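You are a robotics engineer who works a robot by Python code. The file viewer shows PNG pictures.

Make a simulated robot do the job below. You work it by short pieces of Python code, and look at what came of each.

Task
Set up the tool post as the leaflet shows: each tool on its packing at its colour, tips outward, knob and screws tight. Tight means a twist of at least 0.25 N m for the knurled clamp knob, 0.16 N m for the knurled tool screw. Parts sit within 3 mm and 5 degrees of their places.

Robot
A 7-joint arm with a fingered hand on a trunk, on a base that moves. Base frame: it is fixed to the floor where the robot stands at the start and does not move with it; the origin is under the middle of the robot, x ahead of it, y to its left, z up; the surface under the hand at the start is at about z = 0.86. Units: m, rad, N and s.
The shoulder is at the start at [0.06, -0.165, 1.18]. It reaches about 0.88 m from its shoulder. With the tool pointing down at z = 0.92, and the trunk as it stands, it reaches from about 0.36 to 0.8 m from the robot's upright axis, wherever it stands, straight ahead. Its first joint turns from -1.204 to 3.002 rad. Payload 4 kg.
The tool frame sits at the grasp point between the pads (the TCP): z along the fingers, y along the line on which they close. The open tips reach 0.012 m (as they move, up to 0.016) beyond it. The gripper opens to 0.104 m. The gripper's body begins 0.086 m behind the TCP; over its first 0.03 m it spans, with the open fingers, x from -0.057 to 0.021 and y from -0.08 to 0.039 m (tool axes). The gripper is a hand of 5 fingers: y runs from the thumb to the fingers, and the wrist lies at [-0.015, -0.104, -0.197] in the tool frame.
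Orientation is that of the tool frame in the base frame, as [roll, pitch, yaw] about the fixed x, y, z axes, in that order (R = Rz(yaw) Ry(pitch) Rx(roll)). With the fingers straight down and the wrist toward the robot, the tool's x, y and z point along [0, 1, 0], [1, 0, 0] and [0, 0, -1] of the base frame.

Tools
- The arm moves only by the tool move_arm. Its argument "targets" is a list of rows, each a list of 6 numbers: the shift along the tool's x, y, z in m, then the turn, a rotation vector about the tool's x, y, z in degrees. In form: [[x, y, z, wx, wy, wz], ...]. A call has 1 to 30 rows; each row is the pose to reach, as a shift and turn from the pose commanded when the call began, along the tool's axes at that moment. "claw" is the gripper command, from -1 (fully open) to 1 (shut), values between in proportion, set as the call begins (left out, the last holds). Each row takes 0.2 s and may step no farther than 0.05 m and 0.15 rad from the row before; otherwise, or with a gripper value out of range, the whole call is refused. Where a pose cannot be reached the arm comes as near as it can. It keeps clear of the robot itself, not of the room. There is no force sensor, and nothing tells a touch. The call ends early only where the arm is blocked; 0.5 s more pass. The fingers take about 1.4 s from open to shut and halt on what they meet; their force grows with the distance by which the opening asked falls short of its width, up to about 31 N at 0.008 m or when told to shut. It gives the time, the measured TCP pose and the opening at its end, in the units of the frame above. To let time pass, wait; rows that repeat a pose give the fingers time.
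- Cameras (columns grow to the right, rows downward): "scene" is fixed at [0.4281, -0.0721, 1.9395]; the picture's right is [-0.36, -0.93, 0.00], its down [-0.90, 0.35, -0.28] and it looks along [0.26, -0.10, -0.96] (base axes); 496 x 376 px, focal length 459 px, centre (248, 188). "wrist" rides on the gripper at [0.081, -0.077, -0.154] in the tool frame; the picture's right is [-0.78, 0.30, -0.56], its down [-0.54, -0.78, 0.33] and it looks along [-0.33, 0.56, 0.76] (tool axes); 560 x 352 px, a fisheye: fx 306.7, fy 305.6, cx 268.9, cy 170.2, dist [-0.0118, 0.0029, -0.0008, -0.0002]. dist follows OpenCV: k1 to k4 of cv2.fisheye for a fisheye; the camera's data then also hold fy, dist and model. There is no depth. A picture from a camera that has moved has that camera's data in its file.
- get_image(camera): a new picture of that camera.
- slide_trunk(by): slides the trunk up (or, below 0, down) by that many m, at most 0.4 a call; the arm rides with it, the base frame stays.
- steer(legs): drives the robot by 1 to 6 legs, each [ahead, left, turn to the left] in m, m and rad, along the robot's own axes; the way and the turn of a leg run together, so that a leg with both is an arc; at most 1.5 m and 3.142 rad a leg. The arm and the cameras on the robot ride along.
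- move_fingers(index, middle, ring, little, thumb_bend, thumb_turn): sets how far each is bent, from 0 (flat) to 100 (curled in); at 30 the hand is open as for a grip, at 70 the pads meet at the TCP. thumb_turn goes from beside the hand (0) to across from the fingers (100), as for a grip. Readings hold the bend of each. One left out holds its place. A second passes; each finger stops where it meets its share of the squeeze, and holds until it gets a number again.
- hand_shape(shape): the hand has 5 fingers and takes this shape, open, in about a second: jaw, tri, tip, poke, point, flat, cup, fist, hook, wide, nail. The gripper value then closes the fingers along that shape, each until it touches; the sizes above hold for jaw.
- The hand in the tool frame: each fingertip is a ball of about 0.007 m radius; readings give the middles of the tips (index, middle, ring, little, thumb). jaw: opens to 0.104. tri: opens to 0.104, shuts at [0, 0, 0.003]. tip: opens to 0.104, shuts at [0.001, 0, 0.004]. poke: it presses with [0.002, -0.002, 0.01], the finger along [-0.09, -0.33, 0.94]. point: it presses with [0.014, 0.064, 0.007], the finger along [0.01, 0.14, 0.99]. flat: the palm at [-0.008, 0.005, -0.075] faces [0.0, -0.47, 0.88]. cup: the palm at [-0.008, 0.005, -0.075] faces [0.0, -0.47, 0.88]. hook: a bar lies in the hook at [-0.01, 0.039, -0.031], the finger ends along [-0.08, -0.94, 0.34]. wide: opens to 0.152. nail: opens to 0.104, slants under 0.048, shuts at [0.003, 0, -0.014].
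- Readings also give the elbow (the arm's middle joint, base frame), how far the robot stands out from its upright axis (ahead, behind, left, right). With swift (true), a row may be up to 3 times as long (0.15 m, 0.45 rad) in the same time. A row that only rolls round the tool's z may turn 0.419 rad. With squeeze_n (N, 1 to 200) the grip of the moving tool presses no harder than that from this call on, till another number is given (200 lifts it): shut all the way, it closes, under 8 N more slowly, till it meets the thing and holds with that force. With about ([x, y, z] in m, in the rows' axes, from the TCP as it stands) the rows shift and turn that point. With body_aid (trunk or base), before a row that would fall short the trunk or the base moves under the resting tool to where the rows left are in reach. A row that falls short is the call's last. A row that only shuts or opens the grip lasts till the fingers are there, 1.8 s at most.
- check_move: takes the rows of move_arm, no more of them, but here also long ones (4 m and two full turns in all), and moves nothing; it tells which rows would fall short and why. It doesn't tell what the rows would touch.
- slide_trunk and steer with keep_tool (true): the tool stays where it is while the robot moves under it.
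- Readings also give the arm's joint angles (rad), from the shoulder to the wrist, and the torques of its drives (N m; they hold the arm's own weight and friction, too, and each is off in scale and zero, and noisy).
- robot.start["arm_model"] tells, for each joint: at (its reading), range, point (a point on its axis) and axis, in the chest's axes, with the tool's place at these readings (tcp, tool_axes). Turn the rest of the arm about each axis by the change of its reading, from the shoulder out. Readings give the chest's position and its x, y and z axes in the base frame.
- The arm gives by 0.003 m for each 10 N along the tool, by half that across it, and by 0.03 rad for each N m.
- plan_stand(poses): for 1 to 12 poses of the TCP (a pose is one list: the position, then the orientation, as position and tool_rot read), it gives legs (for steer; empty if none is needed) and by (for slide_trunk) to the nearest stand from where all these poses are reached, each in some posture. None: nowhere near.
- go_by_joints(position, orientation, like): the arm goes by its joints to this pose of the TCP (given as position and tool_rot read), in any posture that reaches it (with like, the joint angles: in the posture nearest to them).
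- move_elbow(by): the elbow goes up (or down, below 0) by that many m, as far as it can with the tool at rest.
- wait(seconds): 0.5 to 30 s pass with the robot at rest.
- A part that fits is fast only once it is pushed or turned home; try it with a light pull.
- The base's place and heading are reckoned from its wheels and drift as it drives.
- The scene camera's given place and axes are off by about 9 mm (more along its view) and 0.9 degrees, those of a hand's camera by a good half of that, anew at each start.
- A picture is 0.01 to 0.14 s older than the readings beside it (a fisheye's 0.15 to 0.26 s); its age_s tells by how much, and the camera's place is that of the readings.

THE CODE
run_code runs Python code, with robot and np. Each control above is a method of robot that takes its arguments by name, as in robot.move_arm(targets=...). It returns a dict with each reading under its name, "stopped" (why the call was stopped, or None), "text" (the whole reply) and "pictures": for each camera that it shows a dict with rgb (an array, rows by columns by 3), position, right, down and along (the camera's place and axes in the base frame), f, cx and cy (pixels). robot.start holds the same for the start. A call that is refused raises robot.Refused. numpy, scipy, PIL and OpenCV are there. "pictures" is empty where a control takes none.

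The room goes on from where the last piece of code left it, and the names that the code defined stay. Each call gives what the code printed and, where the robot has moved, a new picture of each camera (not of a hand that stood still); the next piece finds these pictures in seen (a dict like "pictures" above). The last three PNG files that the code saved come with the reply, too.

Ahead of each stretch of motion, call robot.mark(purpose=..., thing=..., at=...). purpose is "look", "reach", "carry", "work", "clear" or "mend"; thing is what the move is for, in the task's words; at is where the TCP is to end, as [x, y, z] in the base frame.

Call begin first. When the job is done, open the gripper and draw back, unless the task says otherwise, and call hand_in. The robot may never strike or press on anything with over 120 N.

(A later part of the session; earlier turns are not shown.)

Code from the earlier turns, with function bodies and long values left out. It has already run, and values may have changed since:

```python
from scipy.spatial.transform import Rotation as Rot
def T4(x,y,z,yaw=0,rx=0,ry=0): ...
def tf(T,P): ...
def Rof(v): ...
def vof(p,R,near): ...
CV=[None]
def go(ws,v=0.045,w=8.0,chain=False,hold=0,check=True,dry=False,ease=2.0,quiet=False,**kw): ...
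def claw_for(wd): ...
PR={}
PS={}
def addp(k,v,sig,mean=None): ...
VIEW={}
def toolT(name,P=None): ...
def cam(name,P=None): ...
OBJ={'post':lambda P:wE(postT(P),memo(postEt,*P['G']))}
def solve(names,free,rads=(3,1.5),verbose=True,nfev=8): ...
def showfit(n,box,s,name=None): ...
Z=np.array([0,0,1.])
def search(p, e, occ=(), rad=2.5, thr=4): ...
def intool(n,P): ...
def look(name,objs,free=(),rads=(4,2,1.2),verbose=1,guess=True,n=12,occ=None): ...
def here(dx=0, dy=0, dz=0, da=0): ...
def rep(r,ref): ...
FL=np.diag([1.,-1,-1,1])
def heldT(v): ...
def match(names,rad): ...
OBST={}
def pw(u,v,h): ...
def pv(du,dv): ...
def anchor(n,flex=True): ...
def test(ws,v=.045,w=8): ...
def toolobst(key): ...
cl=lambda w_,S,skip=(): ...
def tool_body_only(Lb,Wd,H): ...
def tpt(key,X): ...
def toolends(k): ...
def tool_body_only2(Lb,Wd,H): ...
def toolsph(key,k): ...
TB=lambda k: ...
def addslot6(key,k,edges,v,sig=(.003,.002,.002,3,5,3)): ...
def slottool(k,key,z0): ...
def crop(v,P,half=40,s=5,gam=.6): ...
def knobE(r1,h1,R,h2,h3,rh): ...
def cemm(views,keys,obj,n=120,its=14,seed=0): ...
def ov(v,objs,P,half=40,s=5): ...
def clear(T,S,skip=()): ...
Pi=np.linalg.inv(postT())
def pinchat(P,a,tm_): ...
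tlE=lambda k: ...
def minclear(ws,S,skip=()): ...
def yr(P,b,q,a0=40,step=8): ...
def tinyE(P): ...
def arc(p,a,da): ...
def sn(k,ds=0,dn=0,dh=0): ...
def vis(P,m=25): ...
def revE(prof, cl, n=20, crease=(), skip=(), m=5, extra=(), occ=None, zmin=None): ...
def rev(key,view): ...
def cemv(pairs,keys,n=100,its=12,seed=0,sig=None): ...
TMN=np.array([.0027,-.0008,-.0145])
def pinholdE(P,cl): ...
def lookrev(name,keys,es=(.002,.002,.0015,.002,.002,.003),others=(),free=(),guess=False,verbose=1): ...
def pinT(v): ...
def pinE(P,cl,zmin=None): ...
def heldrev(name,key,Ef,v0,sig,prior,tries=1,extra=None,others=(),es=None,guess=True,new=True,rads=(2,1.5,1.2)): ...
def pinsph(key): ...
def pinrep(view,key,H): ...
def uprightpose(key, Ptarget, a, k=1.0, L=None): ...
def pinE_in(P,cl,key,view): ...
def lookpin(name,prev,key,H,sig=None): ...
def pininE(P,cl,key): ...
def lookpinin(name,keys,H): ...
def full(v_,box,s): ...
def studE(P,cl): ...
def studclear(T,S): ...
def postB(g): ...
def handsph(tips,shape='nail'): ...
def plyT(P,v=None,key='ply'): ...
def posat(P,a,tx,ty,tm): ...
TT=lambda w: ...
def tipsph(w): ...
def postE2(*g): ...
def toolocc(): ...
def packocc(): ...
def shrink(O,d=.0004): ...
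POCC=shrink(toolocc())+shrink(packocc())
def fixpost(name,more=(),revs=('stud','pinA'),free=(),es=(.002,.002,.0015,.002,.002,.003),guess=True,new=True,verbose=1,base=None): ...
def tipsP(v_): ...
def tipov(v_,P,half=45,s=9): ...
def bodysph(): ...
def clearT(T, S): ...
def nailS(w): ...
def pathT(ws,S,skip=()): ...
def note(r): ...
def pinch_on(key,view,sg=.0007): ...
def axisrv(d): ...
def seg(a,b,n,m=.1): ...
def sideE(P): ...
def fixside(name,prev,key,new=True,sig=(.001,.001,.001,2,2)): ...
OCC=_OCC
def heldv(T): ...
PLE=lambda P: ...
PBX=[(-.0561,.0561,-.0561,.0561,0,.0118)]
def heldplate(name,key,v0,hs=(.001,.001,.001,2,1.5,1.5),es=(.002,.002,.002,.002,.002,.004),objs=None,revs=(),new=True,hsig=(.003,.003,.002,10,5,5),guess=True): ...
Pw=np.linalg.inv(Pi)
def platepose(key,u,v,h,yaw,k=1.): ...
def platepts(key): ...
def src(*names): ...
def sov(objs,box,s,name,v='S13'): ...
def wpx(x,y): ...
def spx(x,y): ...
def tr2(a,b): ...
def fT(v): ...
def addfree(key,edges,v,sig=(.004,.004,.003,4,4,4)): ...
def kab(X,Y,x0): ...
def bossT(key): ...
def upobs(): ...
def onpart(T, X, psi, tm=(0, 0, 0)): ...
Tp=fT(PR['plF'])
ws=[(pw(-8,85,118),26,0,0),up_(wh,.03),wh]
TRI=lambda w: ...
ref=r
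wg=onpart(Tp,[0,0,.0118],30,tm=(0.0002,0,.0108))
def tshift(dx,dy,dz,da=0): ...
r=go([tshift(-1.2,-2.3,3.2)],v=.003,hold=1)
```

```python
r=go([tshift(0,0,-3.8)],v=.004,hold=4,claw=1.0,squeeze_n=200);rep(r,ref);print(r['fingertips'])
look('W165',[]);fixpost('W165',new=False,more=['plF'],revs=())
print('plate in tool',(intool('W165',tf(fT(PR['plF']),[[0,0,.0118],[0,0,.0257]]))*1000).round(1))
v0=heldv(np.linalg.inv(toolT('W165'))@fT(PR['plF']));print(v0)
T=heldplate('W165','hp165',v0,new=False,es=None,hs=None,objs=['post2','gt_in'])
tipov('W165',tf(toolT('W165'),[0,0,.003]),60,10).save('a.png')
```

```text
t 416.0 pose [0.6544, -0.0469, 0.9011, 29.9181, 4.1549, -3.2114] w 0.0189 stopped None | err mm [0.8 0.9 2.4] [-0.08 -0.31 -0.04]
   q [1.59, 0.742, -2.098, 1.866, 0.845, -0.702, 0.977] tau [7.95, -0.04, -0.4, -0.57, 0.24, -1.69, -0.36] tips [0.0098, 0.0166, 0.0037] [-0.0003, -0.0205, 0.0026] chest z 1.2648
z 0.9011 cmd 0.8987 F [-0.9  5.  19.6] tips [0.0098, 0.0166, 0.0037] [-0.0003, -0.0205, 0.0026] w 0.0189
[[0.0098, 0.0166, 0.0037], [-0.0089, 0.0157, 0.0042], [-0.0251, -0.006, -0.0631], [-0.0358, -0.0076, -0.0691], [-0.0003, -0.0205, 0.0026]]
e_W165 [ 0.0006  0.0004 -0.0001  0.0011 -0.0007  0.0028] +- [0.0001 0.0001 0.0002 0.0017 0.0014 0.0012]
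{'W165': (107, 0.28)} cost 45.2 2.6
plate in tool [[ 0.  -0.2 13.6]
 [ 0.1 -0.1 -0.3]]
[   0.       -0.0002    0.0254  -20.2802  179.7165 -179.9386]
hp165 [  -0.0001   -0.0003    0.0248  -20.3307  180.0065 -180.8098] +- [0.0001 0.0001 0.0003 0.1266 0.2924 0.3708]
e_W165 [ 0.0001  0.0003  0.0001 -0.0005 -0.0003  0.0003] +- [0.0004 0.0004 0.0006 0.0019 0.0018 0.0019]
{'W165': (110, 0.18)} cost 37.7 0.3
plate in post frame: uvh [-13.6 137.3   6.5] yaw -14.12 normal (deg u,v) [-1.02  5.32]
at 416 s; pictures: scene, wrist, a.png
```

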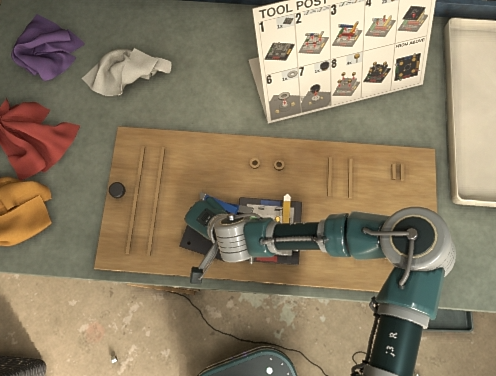

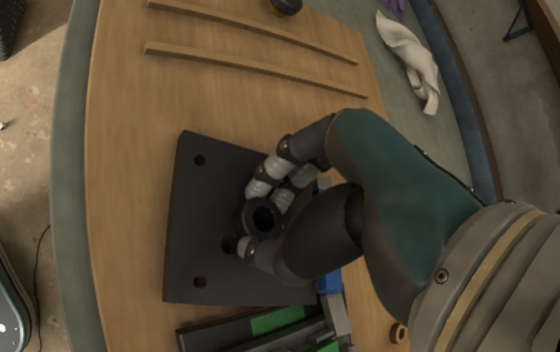

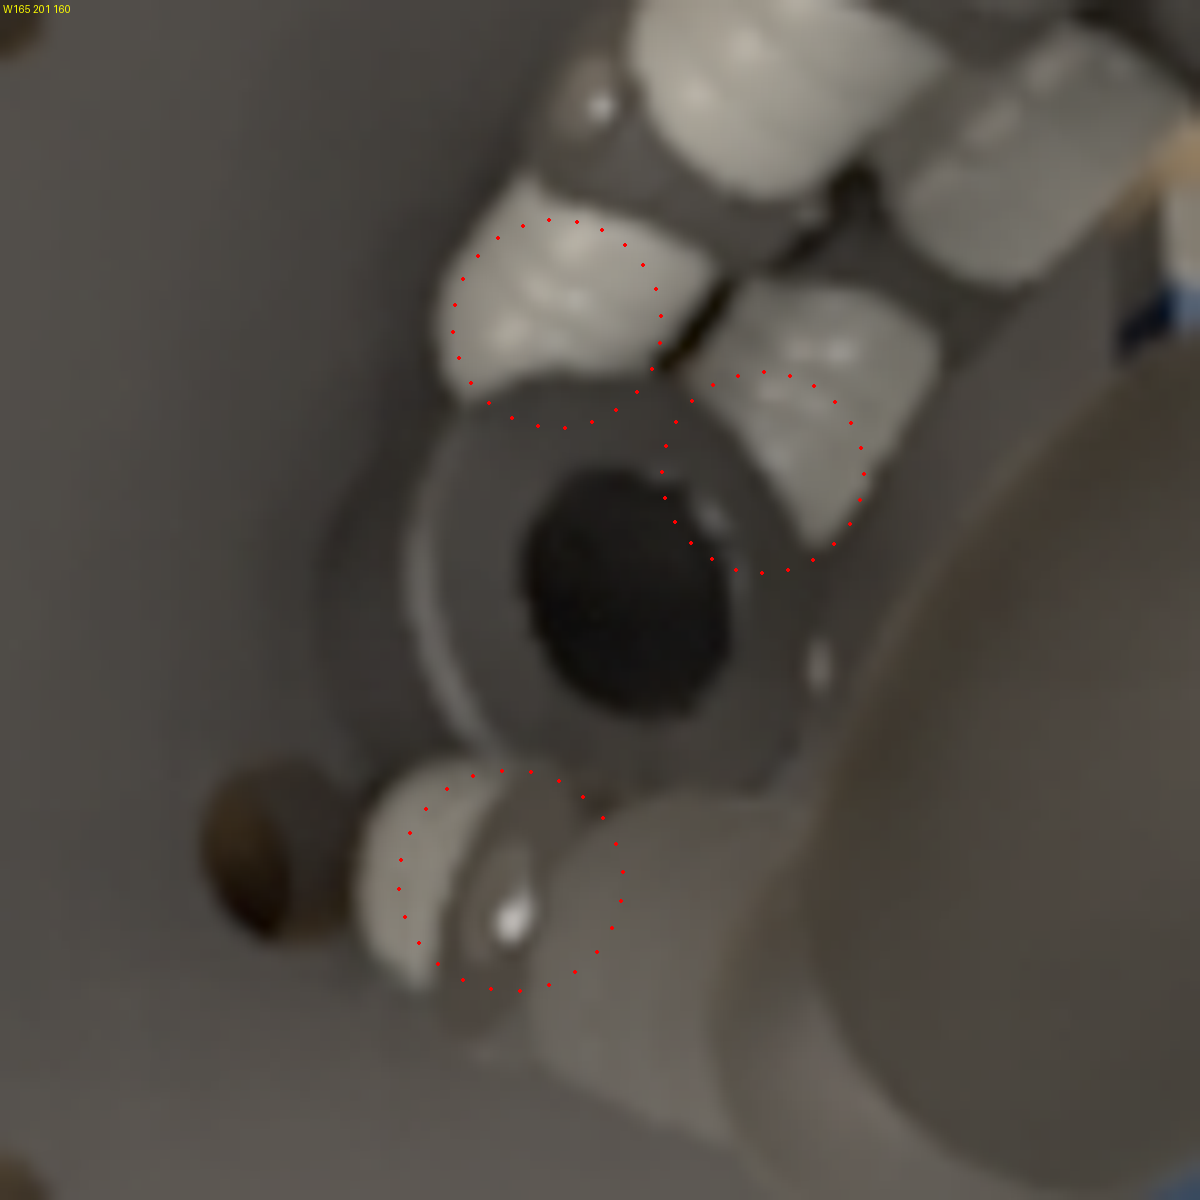

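```python
def heldv(T):
    M=T@np.linalg.inv(FL);a=Rot.from_matrix(M[:3,:3]).as_euler('ZYX',degrees=True);return np.r_[M[:3,3],a[0],a[2],a[1]]
hv=heldv(heldT(PR['hp165']));print(hv);addp('hp165',hv,(.003,.003,.002,10,5,5))
def platepose(key,u,v,h,yaw,k=1.):
    hv=PR[key].copy();hv[4:]*=k
    T=Pw@T4(u/1000,v/1000,h/1000,yaw)@np.linalg.inv(heldT(hv))
    x=vof(T[:3,3],T[:3,:3],CV[0][3]);return (x[:3],x[3],x[4],x[5])
OBST.pop('plate',None)
v=CV[0]
ws=[(v[:3]+Z*.009,v[3],v[4],v[5]),(v[:3]+Z*.019+pv(-9,10),v[3],0,0)]
r=go(ws,v=.006,w=3,ease=1.5);rep(r,ref);print(r['fingertips'])
T=heldplate('W166','hp166',PR['hp165']+[0,0,.001,0,0,0],objs=['post2','gt_in'])
print(bossT('hp165'),bossT('hp166'))
showfit('W166',(100,0,400,352),4,'a.png')
```

```text
[ -0.0001  -0.0003   0.0248 159.6693   0.0065   0.8098]
t 417.7 pose [0.6509, -0.039, 0.9043, 29.8015, 0.8934, -0.5157] w 0.0173 stopped None | err mm [  1.1  -4.  -13.4] [-0.2   0.89 -0.52]
   q [1.55, 0.791, -2.059, 1.916, 0.756, -0.675, 1.04] tau [24.06, -0.87, 10.6, 3.9, -0.73, 1.58, 0.0] tips [0.0083, 0.0171, 0.0039] [-0.0003, -0.0205, 0.0026] chest z 1.2658
z 0.9043 cmd 0.9177 F [  3.7   0.4 -13.9] tips [0.0083, 0.0171, 0.0039] [-0.0003, -0.0205, 0.0026] w 0.0173
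[[0.0083, 0.0171, 0.0039], [-0.0084, 0.0171, 0.0033], [-0.0251, -0.0049, -0.0652], [-0.0363, -0.0065, -0.071], [-0.0003, -0.0205, 0.0026]]
hp166 [ -0.002   -0.0004   0.0262 160.2434  -2.7934   2.8754] +- [0.0001 0.0001 0.0002 0.1465 0.2639 0.2977]
e_W166 [ 0.0006 -0.0008 -0.0014 -0.0002  0.0006  0.0001] +- [0.0004 0.0004 0.0006 0.0019 0.0019 0.0019]
{'W166': (105, 0.17)} cost 36.4 2.4
plate in post frame: uvh [-20.2 141.3   6.4] yaw -14.94 normal (deg u,v) [-1.88  4.38]
[ 0.3 -0.4 -0.9] [-0.4  0.3  0.6]
at 418 s; pictures: scene, wrist, a.png
```

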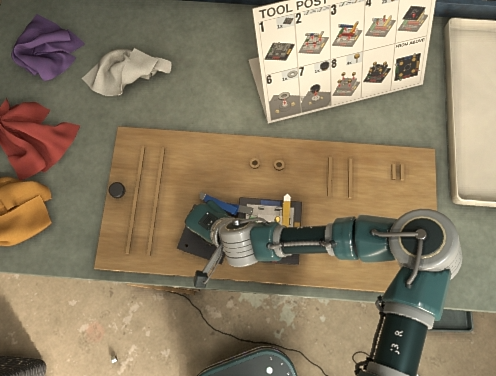

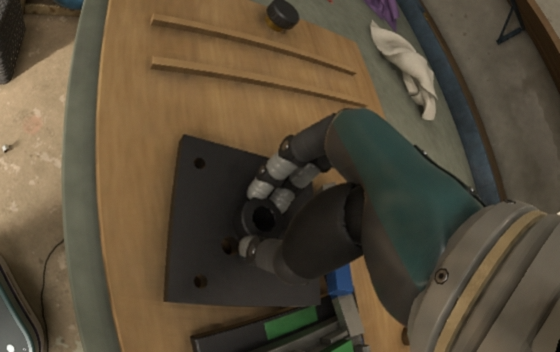

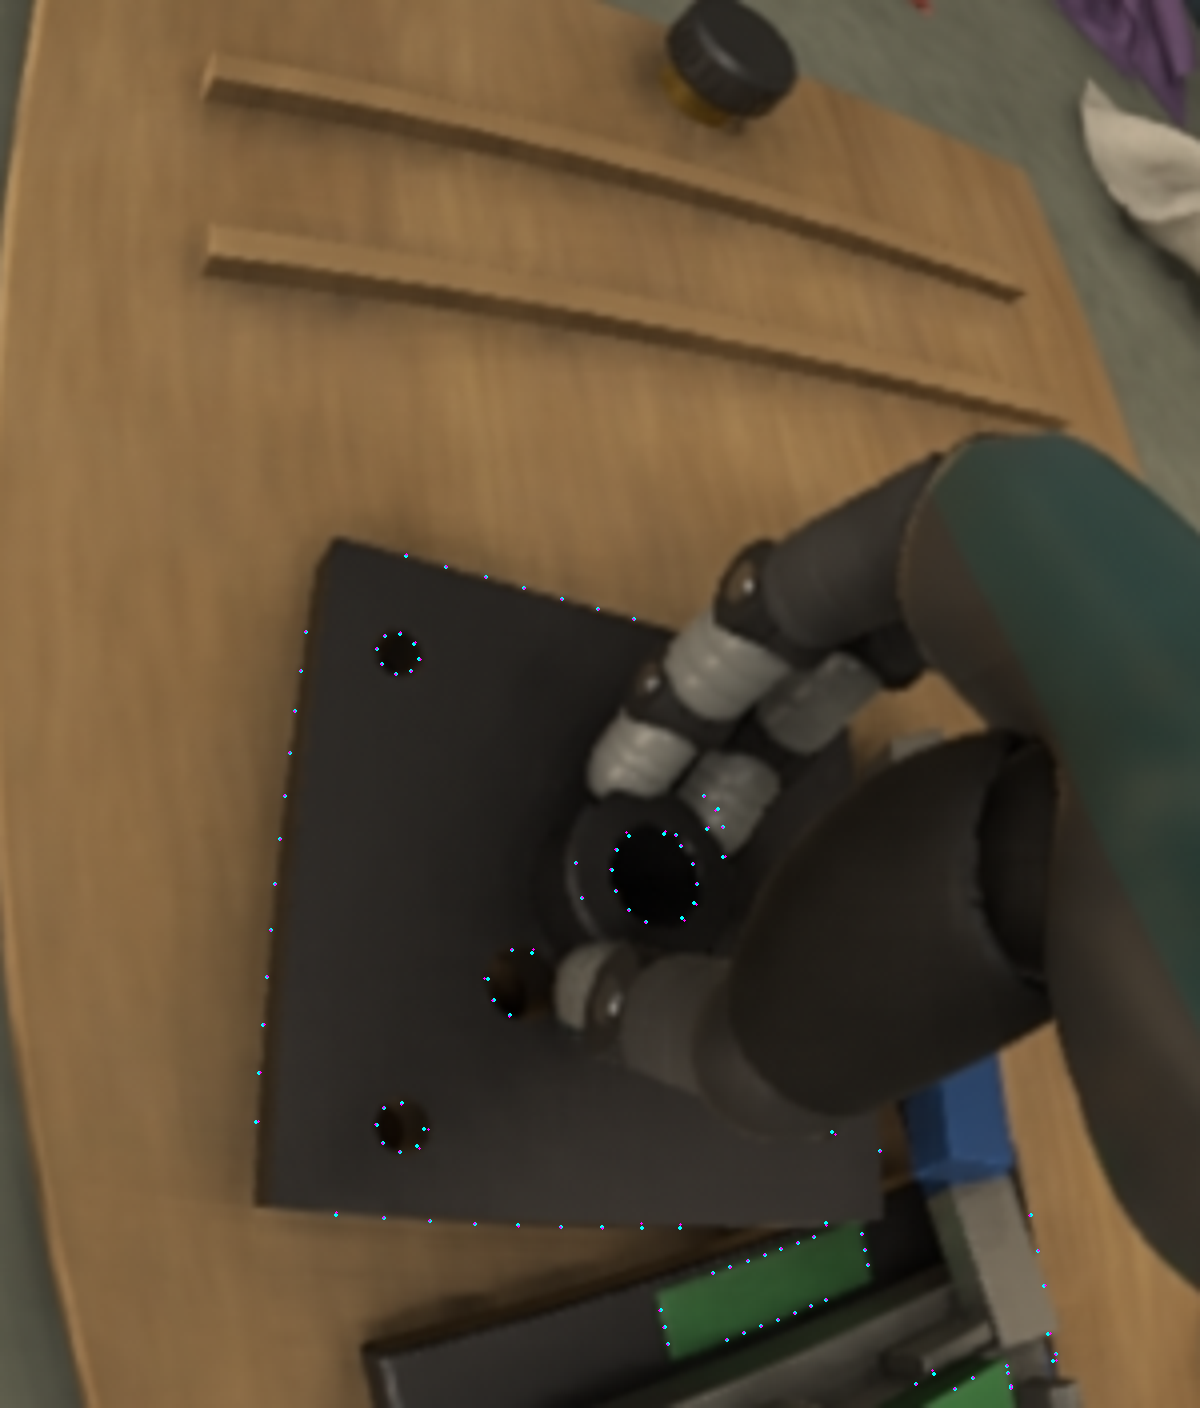

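```python
anchor('W166',flex=False)
ws=[platepose('hp166',-25,175,16,-12,.5),platepose('hp166',-32,250,18,-4,.5),platepose('hp166',-35,302,16,0,.5)]
for w in ws: print(w)
r=go(ws,v=.024,w=5,ease=3);rep(r,ref);print(r['fingertips'])
look('W167',[]);full('W167',(100,0,400,352),4).save('a.png')
```

```text
(array([ 0.6587, -0.0077,  0.9117]), np.float64(32.99389688170611), np.float64(-0.8287204550675686), np.float64(1.824975657686194))
(array([0.6843, 0.063 , 0.9137]), np.float64(40.99389688170611), np.float64(-0.8287204550675686), np.float64(1.824975657686194))
(array([0.7037, 0.1113, 0.9117]), np.float64(44.9938968817061), np.float64(-0.8287204550675689), np.float64(1.8249756576861944))
t 420.2 pose [0.7063, 0.1122, 0.9159, 45.2014, -1.0076, 1.8909] w 0.0171 stopped None | err mm [2.6 0.9 4.2] [ 0.21 -0.18  0.07]
   q [1.597, 0.36, -2.089, 1.545, 1.152, -0.468, 0.724] tau [29.21, -0.79, 11.0, 0.31, -0.38, 2.22, -0.03] tips [0.0094, 0.0159, 0.004] [0.0006, -0.0193, 0.0031] chest z 1.2691
z 0.9159 cmd 0.9117 F [ -0.7   0.5 -15. ] tips [0.0094, 0.0159, 0.004] [0.0006, -0.0193, 0.0031] w 0.0171
[[0.0094, 0.0159, 0.004], [-0.0124, 0.0158, 0.0039], [-0.0252, -0.004, -0.067], [-0.0363, -0.0065, -0.071], [0.0006, -0.0193, 0.0031]]
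at 420 s; pictures: scene, wrist, a.png
```

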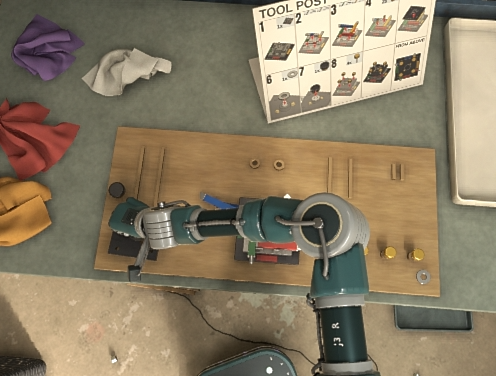

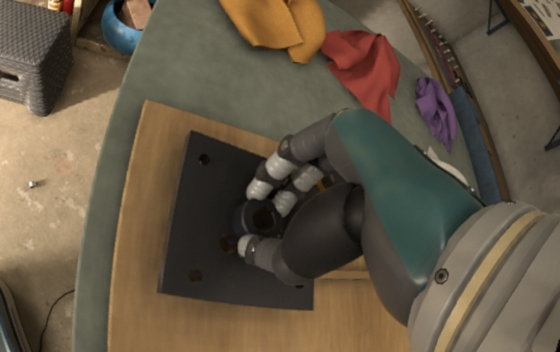

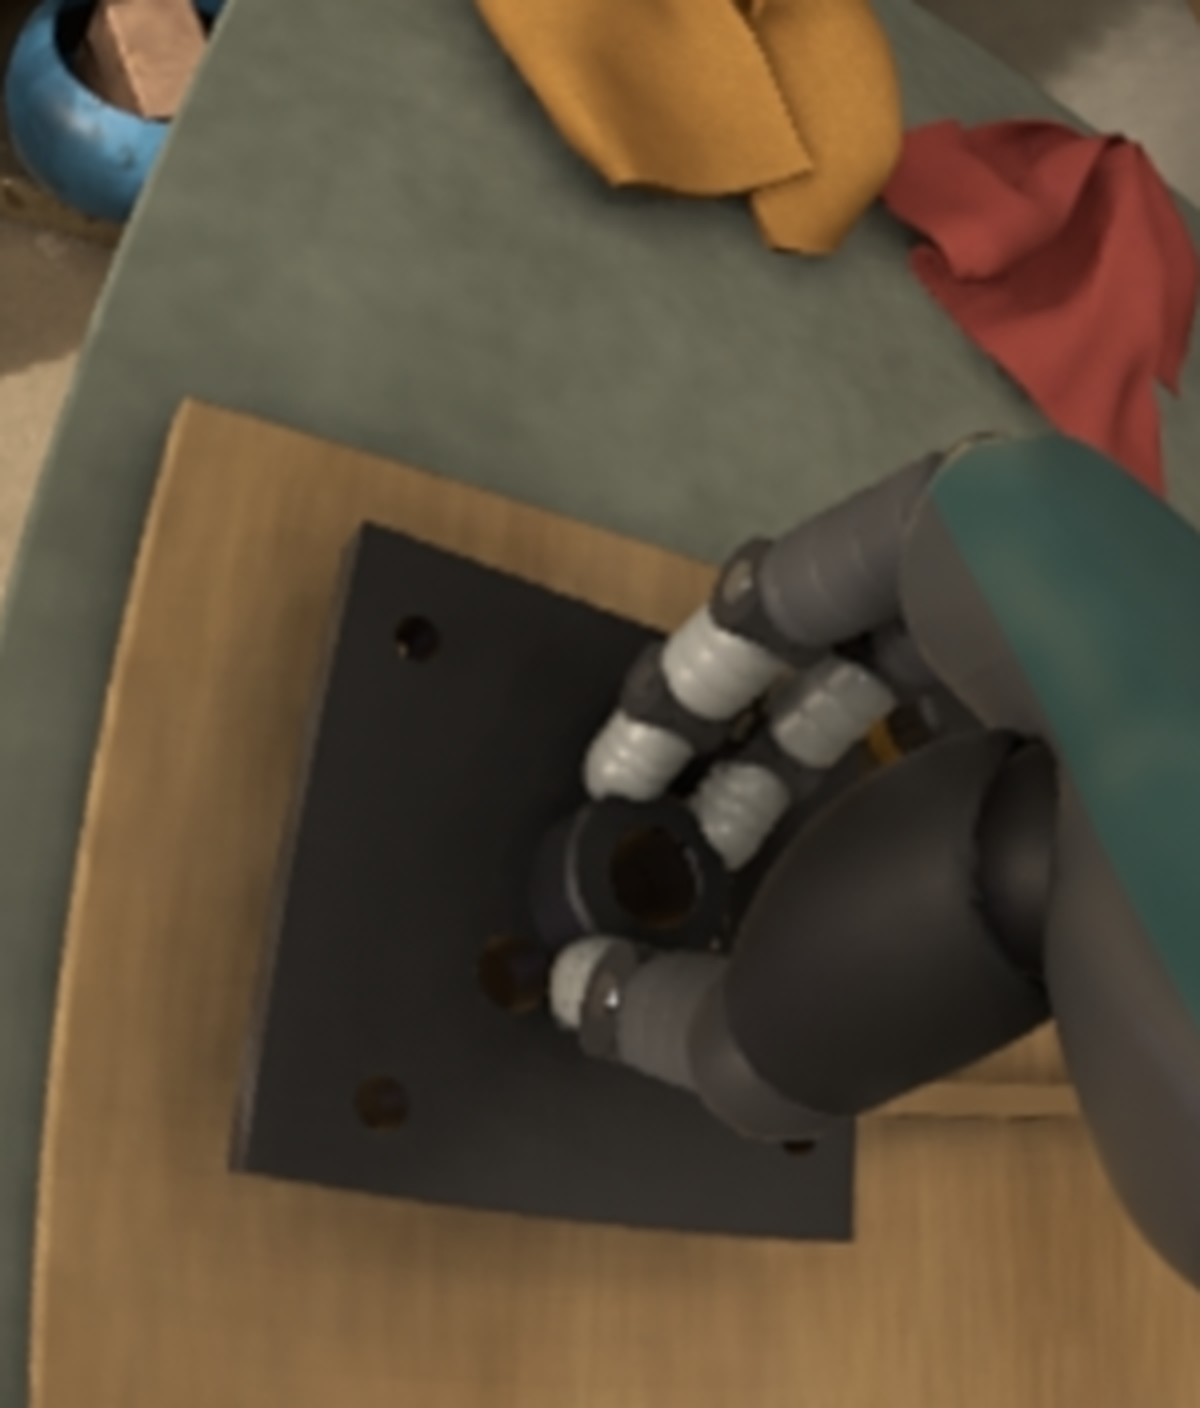

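```python
PR['e_W167'][:]=0
T=heldplate('W167','hp167',PR['hp166']+[0.001,0,0,2,2,-1],objs=[],es=None,new=False,hs=(.0015,.0015,.001,3,2.5,2.5))
print(bossT('hp166'),bossT('hp167'))
showfit('W167',(100,80,400,352),4,'a.png')
```

```text
hp167 [ -0.0018   0.0005   0.0282 164.8444  -1.7864   1.7296] +- [0.0001 0.0001 0.0002 0.131  0.2822 0.3113]
e_W167 [ 0.  0.  0. -0. -0.  0.] +- [0.0015 0.0015 0.0015 0.002  0.002  0.002 ]
{'W167': (69, 0.25)} cost 26.3 1.3
plate in post frame: uvh [-34.8 304.2  18.5] yaw -4.28 normal (deg u,v) [-0.29  0.31]
[-0.4  0.3  0.6] [-0.8  1.   2.5]
at 420 s; pictures: a.png
```

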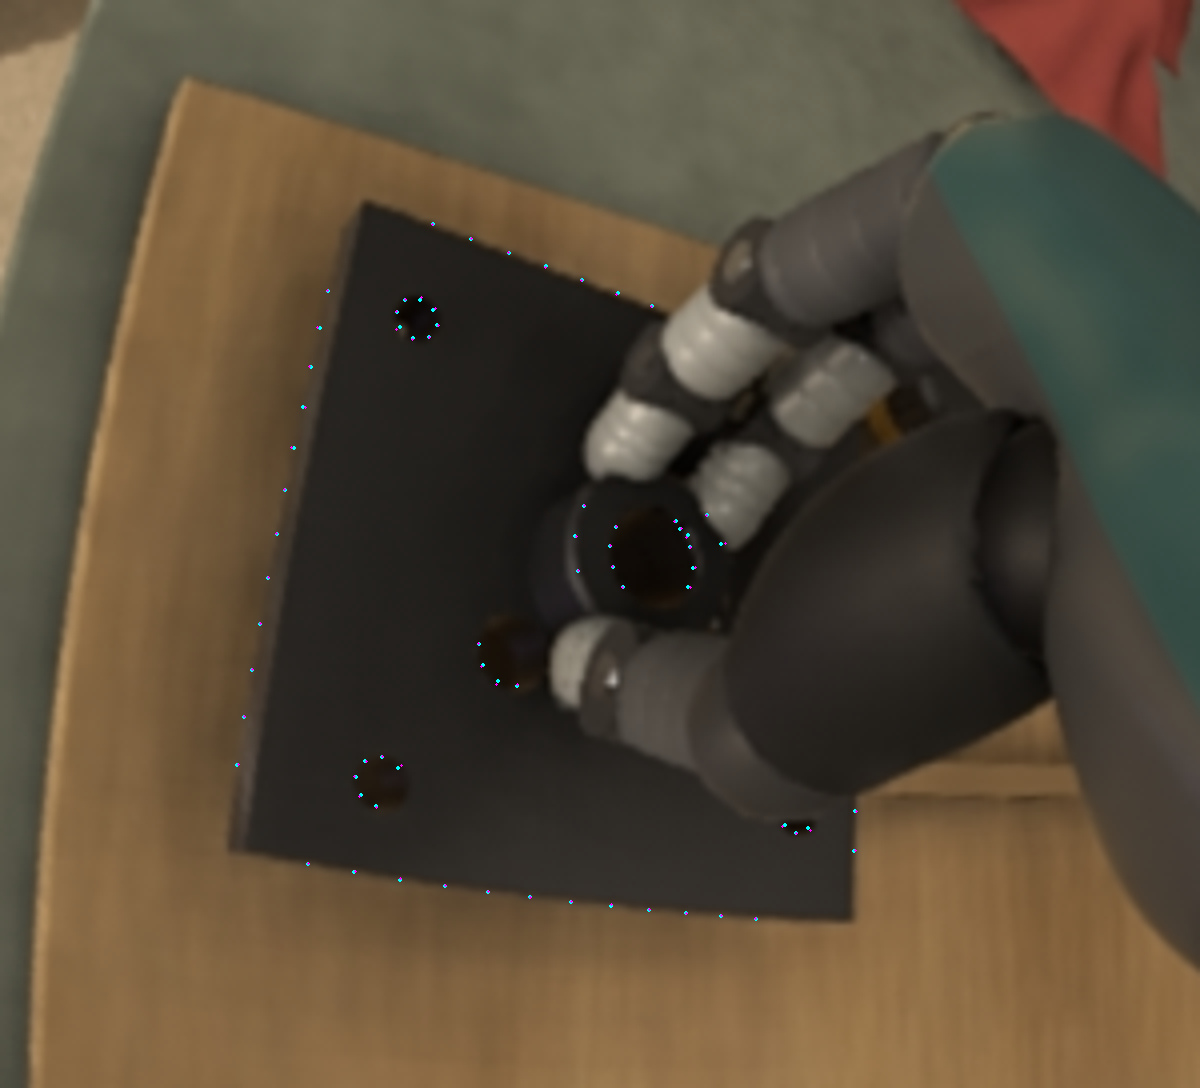

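```python
v=CV[0]
r=go([(v[:3]-Z*.0135+pv(0,-2),v[3],v[4],v[5])],v=.007,ease=1);rep(r,ref);print(r['fingertips'])
T=heldplate('W168','hp168',PR['hp167'],objs=[],es=None,hs=(.0015,.0015,.0015,3,2.5,2.5))
print(bossT('hp168'))
```

```text
t 421.4 pose [0.7062, 0.1103, 0.905, 44.7958, -1.4086, 1.719] w 0.018 stopped None | err mm [3.4 0.8 6.8] [-0.2  -0.58 -0.11]
   q [1.566, 0.36, -2.082, 1.527, 1.115, -0.459, 0.737] tau [20.17, -1.93, 5.62, 2.68, 0.1, 0.47, -0.2] tips [0.0104, 0.0159, 0.0036] [0.0007, -0.0206, 0.0024] chest z 1.2697
z 0.905 cmd 0.8982 F [ 3.9  2.3 -2. ] tips [0.0104, 0.0159, 0.0036] [0.0007, -0.0206, 0.0024] w 0.018
[[0.0104, 0.0159, 0.0036], [-0.004, 0.0179, 0.0037], [-0.0252, -0.004, -0.067], [-0.0363, -0.0065, -0.071], [0.0007, -0.0206, 0.0024]]
hp168 [ -0.0002  -0.0003   0.027  164.1327  -1.4162   2.2071] +- [0.0001 0.0001 0.0002 0.1196 0.2635 0.2888]
e_W168 [-0.  0.  0.  0. -0.  0.] +- [0.0015 0.0015 0.0015 0.002  0.002  0.002 ]
{'W168': (77, 0.21)} cost 31.6 0.7
plate in post frame: uvh [-34.9 302.8   7.6] yaw -3.78 normal (deg u,v) [-0.92 -0.24]
[0.9 0.  1.3]
at 421 s; pictures: scene, wrist
```

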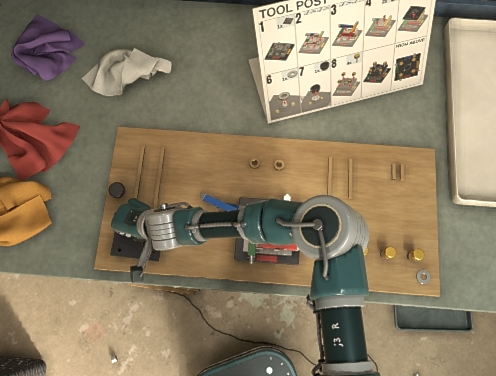

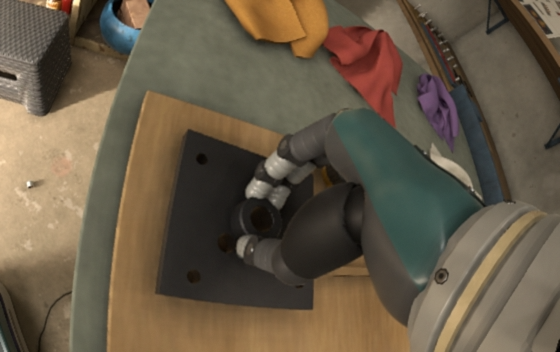

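```python
import linecache,re
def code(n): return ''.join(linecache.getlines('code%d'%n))
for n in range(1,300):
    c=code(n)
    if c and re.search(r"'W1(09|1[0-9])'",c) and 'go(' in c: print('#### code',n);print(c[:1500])
```

```text
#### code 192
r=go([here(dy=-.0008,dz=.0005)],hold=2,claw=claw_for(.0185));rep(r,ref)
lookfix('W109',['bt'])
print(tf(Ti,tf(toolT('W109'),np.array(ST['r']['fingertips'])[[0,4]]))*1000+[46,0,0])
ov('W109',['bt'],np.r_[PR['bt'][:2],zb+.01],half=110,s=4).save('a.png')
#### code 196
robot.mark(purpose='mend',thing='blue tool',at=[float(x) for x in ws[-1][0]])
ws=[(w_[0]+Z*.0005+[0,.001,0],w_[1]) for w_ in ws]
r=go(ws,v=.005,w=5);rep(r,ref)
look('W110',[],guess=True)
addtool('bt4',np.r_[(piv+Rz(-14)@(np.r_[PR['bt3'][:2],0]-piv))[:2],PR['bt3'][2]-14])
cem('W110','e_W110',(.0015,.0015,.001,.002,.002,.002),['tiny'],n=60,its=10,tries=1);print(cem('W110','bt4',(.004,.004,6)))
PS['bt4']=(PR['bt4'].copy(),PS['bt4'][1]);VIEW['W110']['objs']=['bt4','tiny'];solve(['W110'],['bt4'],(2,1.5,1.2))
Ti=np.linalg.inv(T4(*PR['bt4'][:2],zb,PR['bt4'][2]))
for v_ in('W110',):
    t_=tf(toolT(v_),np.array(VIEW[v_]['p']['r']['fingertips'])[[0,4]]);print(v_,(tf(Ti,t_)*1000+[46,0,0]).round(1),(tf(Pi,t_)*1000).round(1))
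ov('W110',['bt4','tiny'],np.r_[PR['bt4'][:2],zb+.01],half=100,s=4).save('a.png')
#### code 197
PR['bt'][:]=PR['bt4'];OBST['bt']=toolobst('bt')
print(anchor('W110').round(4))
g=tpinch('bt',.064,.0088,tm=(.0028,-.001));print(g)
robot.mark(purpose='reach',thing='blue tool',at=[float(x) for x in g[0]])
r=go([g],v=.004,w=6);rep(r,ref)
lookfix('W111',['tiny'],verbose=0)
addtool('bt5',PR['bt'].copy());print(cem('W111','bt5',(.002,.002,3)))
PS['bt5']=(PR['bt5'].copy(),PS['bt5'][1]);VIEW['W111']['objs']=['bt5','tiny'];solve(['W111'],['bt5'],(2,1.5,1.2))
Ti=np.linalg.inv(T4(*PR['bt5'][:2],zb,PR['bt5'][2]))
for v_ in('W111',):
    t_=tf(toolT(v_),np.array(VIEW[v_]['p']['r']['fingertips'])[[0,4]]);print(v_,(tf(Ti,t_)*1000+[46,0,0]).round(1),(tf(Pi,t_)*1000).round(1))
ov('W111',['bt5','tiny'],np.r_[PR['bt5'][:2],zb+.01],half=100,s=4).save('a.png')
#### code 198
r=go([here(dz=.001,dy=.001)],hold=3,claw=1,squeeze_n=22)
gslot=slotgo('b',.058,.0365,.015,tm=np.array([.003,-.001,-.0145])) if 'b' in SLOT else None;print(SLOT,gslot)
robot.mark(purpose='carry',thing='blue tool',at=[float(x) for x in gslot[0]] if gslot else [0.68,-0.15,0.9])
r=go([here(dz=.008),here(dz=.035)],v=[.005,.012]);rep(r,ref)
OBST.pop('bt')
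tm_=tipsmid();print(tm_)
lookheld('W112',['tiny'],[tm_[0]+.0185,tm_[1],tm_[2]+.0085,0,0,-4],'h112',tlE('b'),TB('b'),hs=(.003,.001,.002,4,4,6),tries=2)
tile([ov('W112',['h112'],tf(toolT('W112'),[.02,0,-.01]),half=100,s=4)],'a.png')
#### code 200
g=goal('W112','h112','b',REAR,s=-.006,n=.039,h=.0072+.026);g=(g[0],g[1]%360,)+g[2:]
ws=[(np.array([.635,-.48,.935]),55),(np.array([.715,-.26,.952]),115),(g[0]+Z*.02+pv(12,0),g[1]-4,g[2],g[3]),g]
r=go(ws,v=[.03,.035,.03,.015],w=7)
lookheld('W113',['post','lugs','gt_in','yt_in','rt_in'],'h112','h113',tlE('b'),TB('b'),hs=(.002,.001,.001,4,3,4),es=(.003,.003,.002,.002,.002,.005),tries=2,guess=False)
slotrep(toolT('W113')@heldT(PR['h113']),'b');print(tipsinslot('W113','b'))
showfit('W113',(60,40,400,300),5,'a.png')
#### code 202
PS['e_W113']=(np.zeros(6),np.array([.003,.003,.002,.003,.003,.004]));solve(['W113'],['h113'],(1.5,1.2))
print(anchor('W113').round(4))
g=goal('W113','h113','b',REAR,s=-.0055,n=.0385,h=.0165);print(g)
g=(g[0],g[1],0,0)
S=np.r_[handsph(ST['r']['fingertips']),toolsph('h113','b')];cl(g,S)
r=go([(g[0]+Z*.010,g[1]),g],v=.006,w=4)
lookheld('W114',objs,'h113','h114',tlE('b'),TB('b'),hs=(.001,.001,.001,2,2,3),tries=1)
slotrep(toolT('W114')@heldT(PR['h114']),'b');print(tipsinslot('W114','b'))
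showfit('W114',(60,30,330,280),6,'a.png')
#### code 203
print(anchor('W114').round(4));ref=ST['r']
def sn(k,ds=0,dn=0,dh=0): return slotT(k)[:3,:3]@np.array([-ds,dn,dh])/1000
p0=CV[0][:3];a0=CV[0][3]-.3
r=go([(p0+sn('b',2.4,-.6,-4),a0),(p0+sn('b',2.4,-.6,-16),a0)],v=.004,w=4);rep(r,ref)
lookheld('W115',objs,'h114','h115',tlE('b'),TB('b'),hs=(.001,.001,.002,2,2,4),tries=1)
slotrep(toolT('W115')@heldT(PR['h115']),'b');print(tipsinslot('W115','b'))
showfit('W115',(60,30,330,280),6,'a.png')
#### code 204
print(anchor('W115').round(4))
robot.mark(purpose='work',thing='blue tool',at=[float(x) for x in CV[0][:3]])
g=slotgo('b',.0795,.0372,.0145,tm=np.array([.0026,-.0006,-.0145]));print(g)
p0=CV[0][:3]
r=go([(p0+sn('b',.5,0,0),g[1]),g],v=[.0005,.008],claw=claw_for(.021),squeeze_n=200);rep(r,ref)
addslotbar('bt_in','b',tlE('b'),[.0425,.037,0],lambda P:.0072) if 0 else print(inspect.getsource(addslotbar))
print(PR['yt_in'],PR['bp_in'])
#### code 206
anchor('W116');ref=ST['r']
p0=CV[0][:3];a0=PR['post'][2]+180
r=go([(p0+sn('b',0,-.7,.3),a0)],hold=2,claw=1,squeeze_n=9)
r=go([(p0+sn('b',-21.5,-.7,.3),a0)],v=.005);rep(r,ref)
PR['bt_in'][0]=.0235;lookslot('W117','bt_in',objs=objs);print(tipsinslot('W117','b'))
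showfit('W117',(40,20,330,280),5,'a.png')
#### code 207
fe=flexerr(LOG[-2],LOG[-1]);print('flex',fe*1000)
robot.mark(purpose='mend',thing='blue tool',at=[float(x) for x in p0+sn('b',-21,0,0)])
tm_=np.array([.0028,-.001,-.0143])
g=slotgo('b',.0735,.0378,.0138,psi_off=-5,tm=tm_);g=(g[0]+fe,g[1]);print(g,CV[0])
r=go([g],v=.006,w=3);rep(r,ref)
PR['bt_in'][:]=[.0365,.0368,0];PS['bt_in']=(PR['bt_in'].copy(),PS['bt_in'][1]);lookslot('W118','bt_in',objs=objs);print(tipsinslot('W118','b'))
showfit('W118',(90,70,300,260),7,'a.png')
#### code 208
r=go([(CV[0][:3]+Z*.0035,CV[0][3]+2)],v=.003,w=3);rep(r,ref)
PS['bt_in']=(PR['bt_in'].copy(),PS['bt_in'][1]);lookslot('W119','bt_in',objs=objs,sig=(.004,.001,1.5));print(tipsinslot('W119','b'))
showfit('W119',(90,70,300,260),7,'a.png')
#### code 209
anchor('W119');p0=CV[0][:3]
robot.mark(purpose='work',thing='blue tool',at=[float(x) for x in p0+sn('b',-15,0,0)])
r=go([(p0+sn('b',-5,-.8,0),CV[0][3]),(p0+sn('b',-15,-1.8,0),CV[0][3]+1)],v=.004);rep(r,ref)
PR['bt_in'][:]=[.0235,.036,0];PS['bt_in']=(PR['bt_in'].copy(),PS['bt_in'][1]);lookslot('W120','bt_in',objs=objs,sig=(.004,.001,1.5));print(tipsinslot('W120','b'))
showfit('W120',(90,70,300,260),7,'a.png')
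at 421 s; pictures: none, as the robot has not moved
```

```python
Tr=Pi@toolT('W168')@heldT(PR['hp168'])
addfree('plR',PLE,[Tr[0,3],Tr[1,3],.0074,np.degrees(np.arctan2(Tr[1,0],Tr[0,0])),0,0],(.003,.003,.0005,2,.2,.2));OBST['plate']=(fT(PR['plR']),PBX+[(-.016,.016,-.016,.016,0,.0257)])
anchor('W168',flex=False)
Tt=fT(PR['btF']);psiT=PR['post'][2]+PR['btF'][3]+270;print(psiT)
wh=pinchat(tf(Tt,[-.010,0,.009])+Z*.045,psiT,TMN)
robot.mark(purpose='mend',thing='blue tool (knocked off the post)',at=[float(x) for x in wh[0]-Z*.045])
ws=[here(dz=.001),here(dz=.03),(pw(5,230,85),80,0,0),wh]
pathT(ws[1:],TRI(.05));test(ws,.03)
r=go(ws,v=[.0007,.015,.035,.035],w=8,claw=claw_for(.05))
r=robot.hand_shape(shape='nail');note(r);ref=r
look('W169',[]);PR['e_W169'][:]=0
fixpost('W169',new=False,more=[],revs=('stud','pinB'))
ov('W169',['btF','bpF','post2'],pw(45,95,20),85,9).save('a.png')
```

```text
131.51441205480342
{'plate': (4.5, 0.0, 15), 'railR': (16.4, 0.0, 15), 'railL': (17.5, 0.0, 85), 'board': (23.7, 0.0, 15), 'btF': (23.8, 0.9, 15), 'bpF': (32.5, 0.98, 0)}
14 every row is in reach
fingertips at the last pose, as now bent (base frame): [[0.694, -0.079, 0.912], [0.703, -0.068, 0.912], [0.733, -0.07, 0.982], [0.744, -0.064, 0.987], [0.725, -0.1, 0.913]]
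t 426.3 pose [0.7133, -0.0822, 0.917, 131.6306, -0.034, 0.2292] w 0.0479 stopped None | err mm [-0.5  0.3 -4. ] [ 0.12 -0.03  0.23]
   q [1.37, 0.412, -1.689, 0.785, 2.175, -1.562, -2.016] tau [24.12, -0.96, 5.43, 1.18, 0.5, -0.53, -0.14] tips [0.0089, 0.0312, 0.0044] [0.0007, -0.0331, 0.0027] chest z 1.2682
e_W169 [ 0.0007 -0.0001  0.0007  0.0002  0.0003 -0.0002] +- [0.0001 0.0001 0.0002 0.001  0.001  0.0009]
{'W169': (279, 0.22)} cost 116.5 0.5
at 427 s; pictures: scene, wrist, a.png
```

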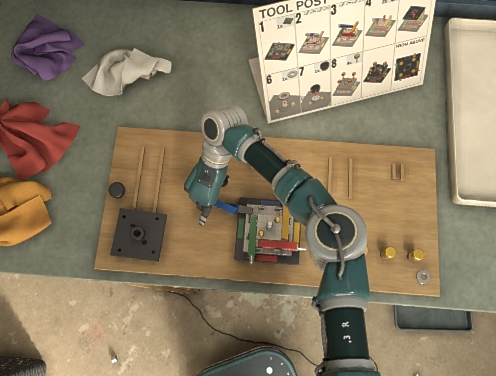

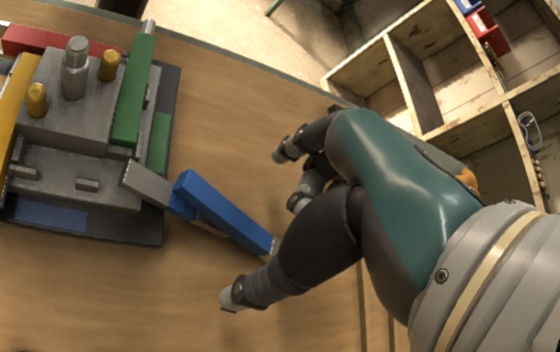

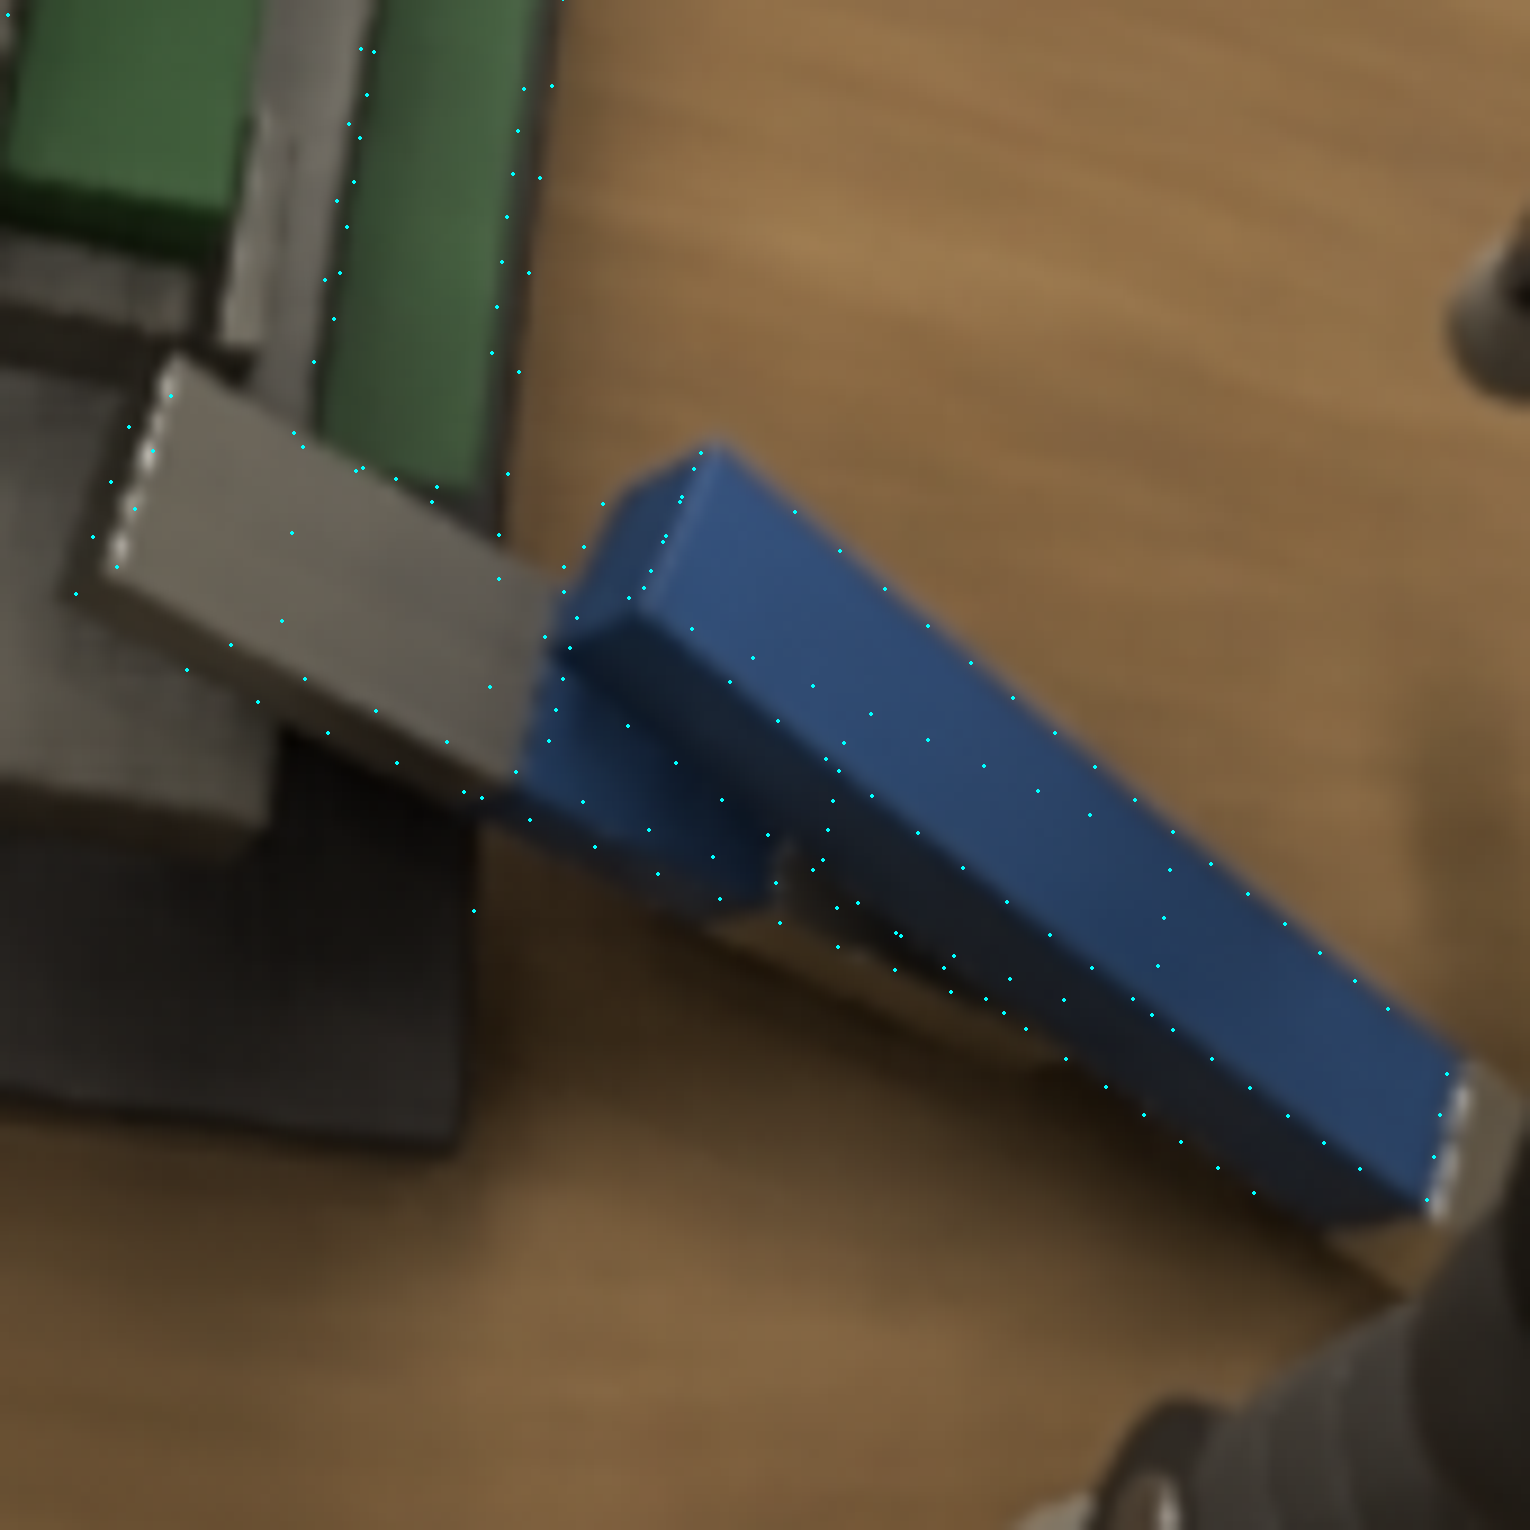

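```python
for k_ in('btF','bpF'): PS[k_]=(PR[k_].copy(),PS[k_][1])
tb=(fT(PR['btF']),[(-.06,.047,-.009,.009,0,.012)])
def fitbt(views,keys,rads=(2,1.5,1.2)):
    # the tool hides the packing, not itself
    for rad in rads:
        for v_ in views:
            V=VIEW[v_];V['occ']=list(POCC);match([v_],rad)
            if 'bpF' in V['objs'] and 'btF' in V['objs']:
                c=cam(v_);c['sm']=V['p']['sm'];V['M']['bpF']=search(c,OBJ['bpF'](PR),OCC()+[(fT(PR['btF']),[(-.06,.047,-.009,.009,0,.012)])],rad)
        solve(views,keys,(0,),verbose=(rad==rads[-1]))
VIEW['W169']['objs']+=['btF','bpF'];VIEW['W161']['objs']+=['bpF'];VIEW['S13']['objs']+=['bpF']
fitbt(['W169','W161','S13'],['btF','bpF'])
upobs()
for k_,xs,H in(('btF',(-.06,-.0423,-.01,.046),.0115),('bpF',(-.0462,0,.0462),.0074)):
    print(k_,[(x_,(tf(T4(*PR[k_]),[[x_,-.008,0],[x_,.008,0]])*1000).round(1).tolist()) for x_ in xs])
showfit('W169',(100,130,300,290),8,'a.png')
```

```text
btF [   0.0522    0.1174    0.0155 -113.1199   10.4936  -15.7198] +- [0.0001 0.0002 0.0002 0.1834 0.6172 0.2334]
bpF [  0.0447   0.0837   0.0182 -98.3768   1.4875 -17.8057] +- [0.0002 0.0002 0.0003 0.319  1.2553 0.609 ]
e_W169 [ 0.0007 -0.0001  0.0006  0.0004  0.0006  0.0003] +- [0.0001 0.0001 0.0001 0.001  0.0009 0.0009]
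e_W161 [-0.0002  0.0002  0.0001  0.0028  0.0032 -0.0101] +- [0.0001 0.0001 0.0002 0.001  0.0011 0.0006]
{'W169': (368, 0.21), 'W161': (466, 0.21), 'S13': (190, 0.2)} cost 374.9 32.6
btF [(-0.06, [[67.5, 173.2, -2.2], [82.3, 167.7, 0.6]]), (-0.0423, [[60.8, 157.5, 2.6], [75.6, 152.1, 5.4]]), (-0.01, [[48.6, 128.9, 11.4], [63.4, 123.5, 14.2]]), (0.046, [[27.4, 79.4, 26.5], [42.2, 73.9, 29.3]])]
bpF [(-0.0462, [[43.1, 128.3, 3.8], [59.0, 126.1, 4.2]]), (0, [[36.7, 84.8, 18.0], [52.6, 82.6, 18.4]]), (0.0462, [[30.3, 41.3, 32.1], [46.2, 39.1, 32.5]])]
at 427 s; pictures: a.png
```

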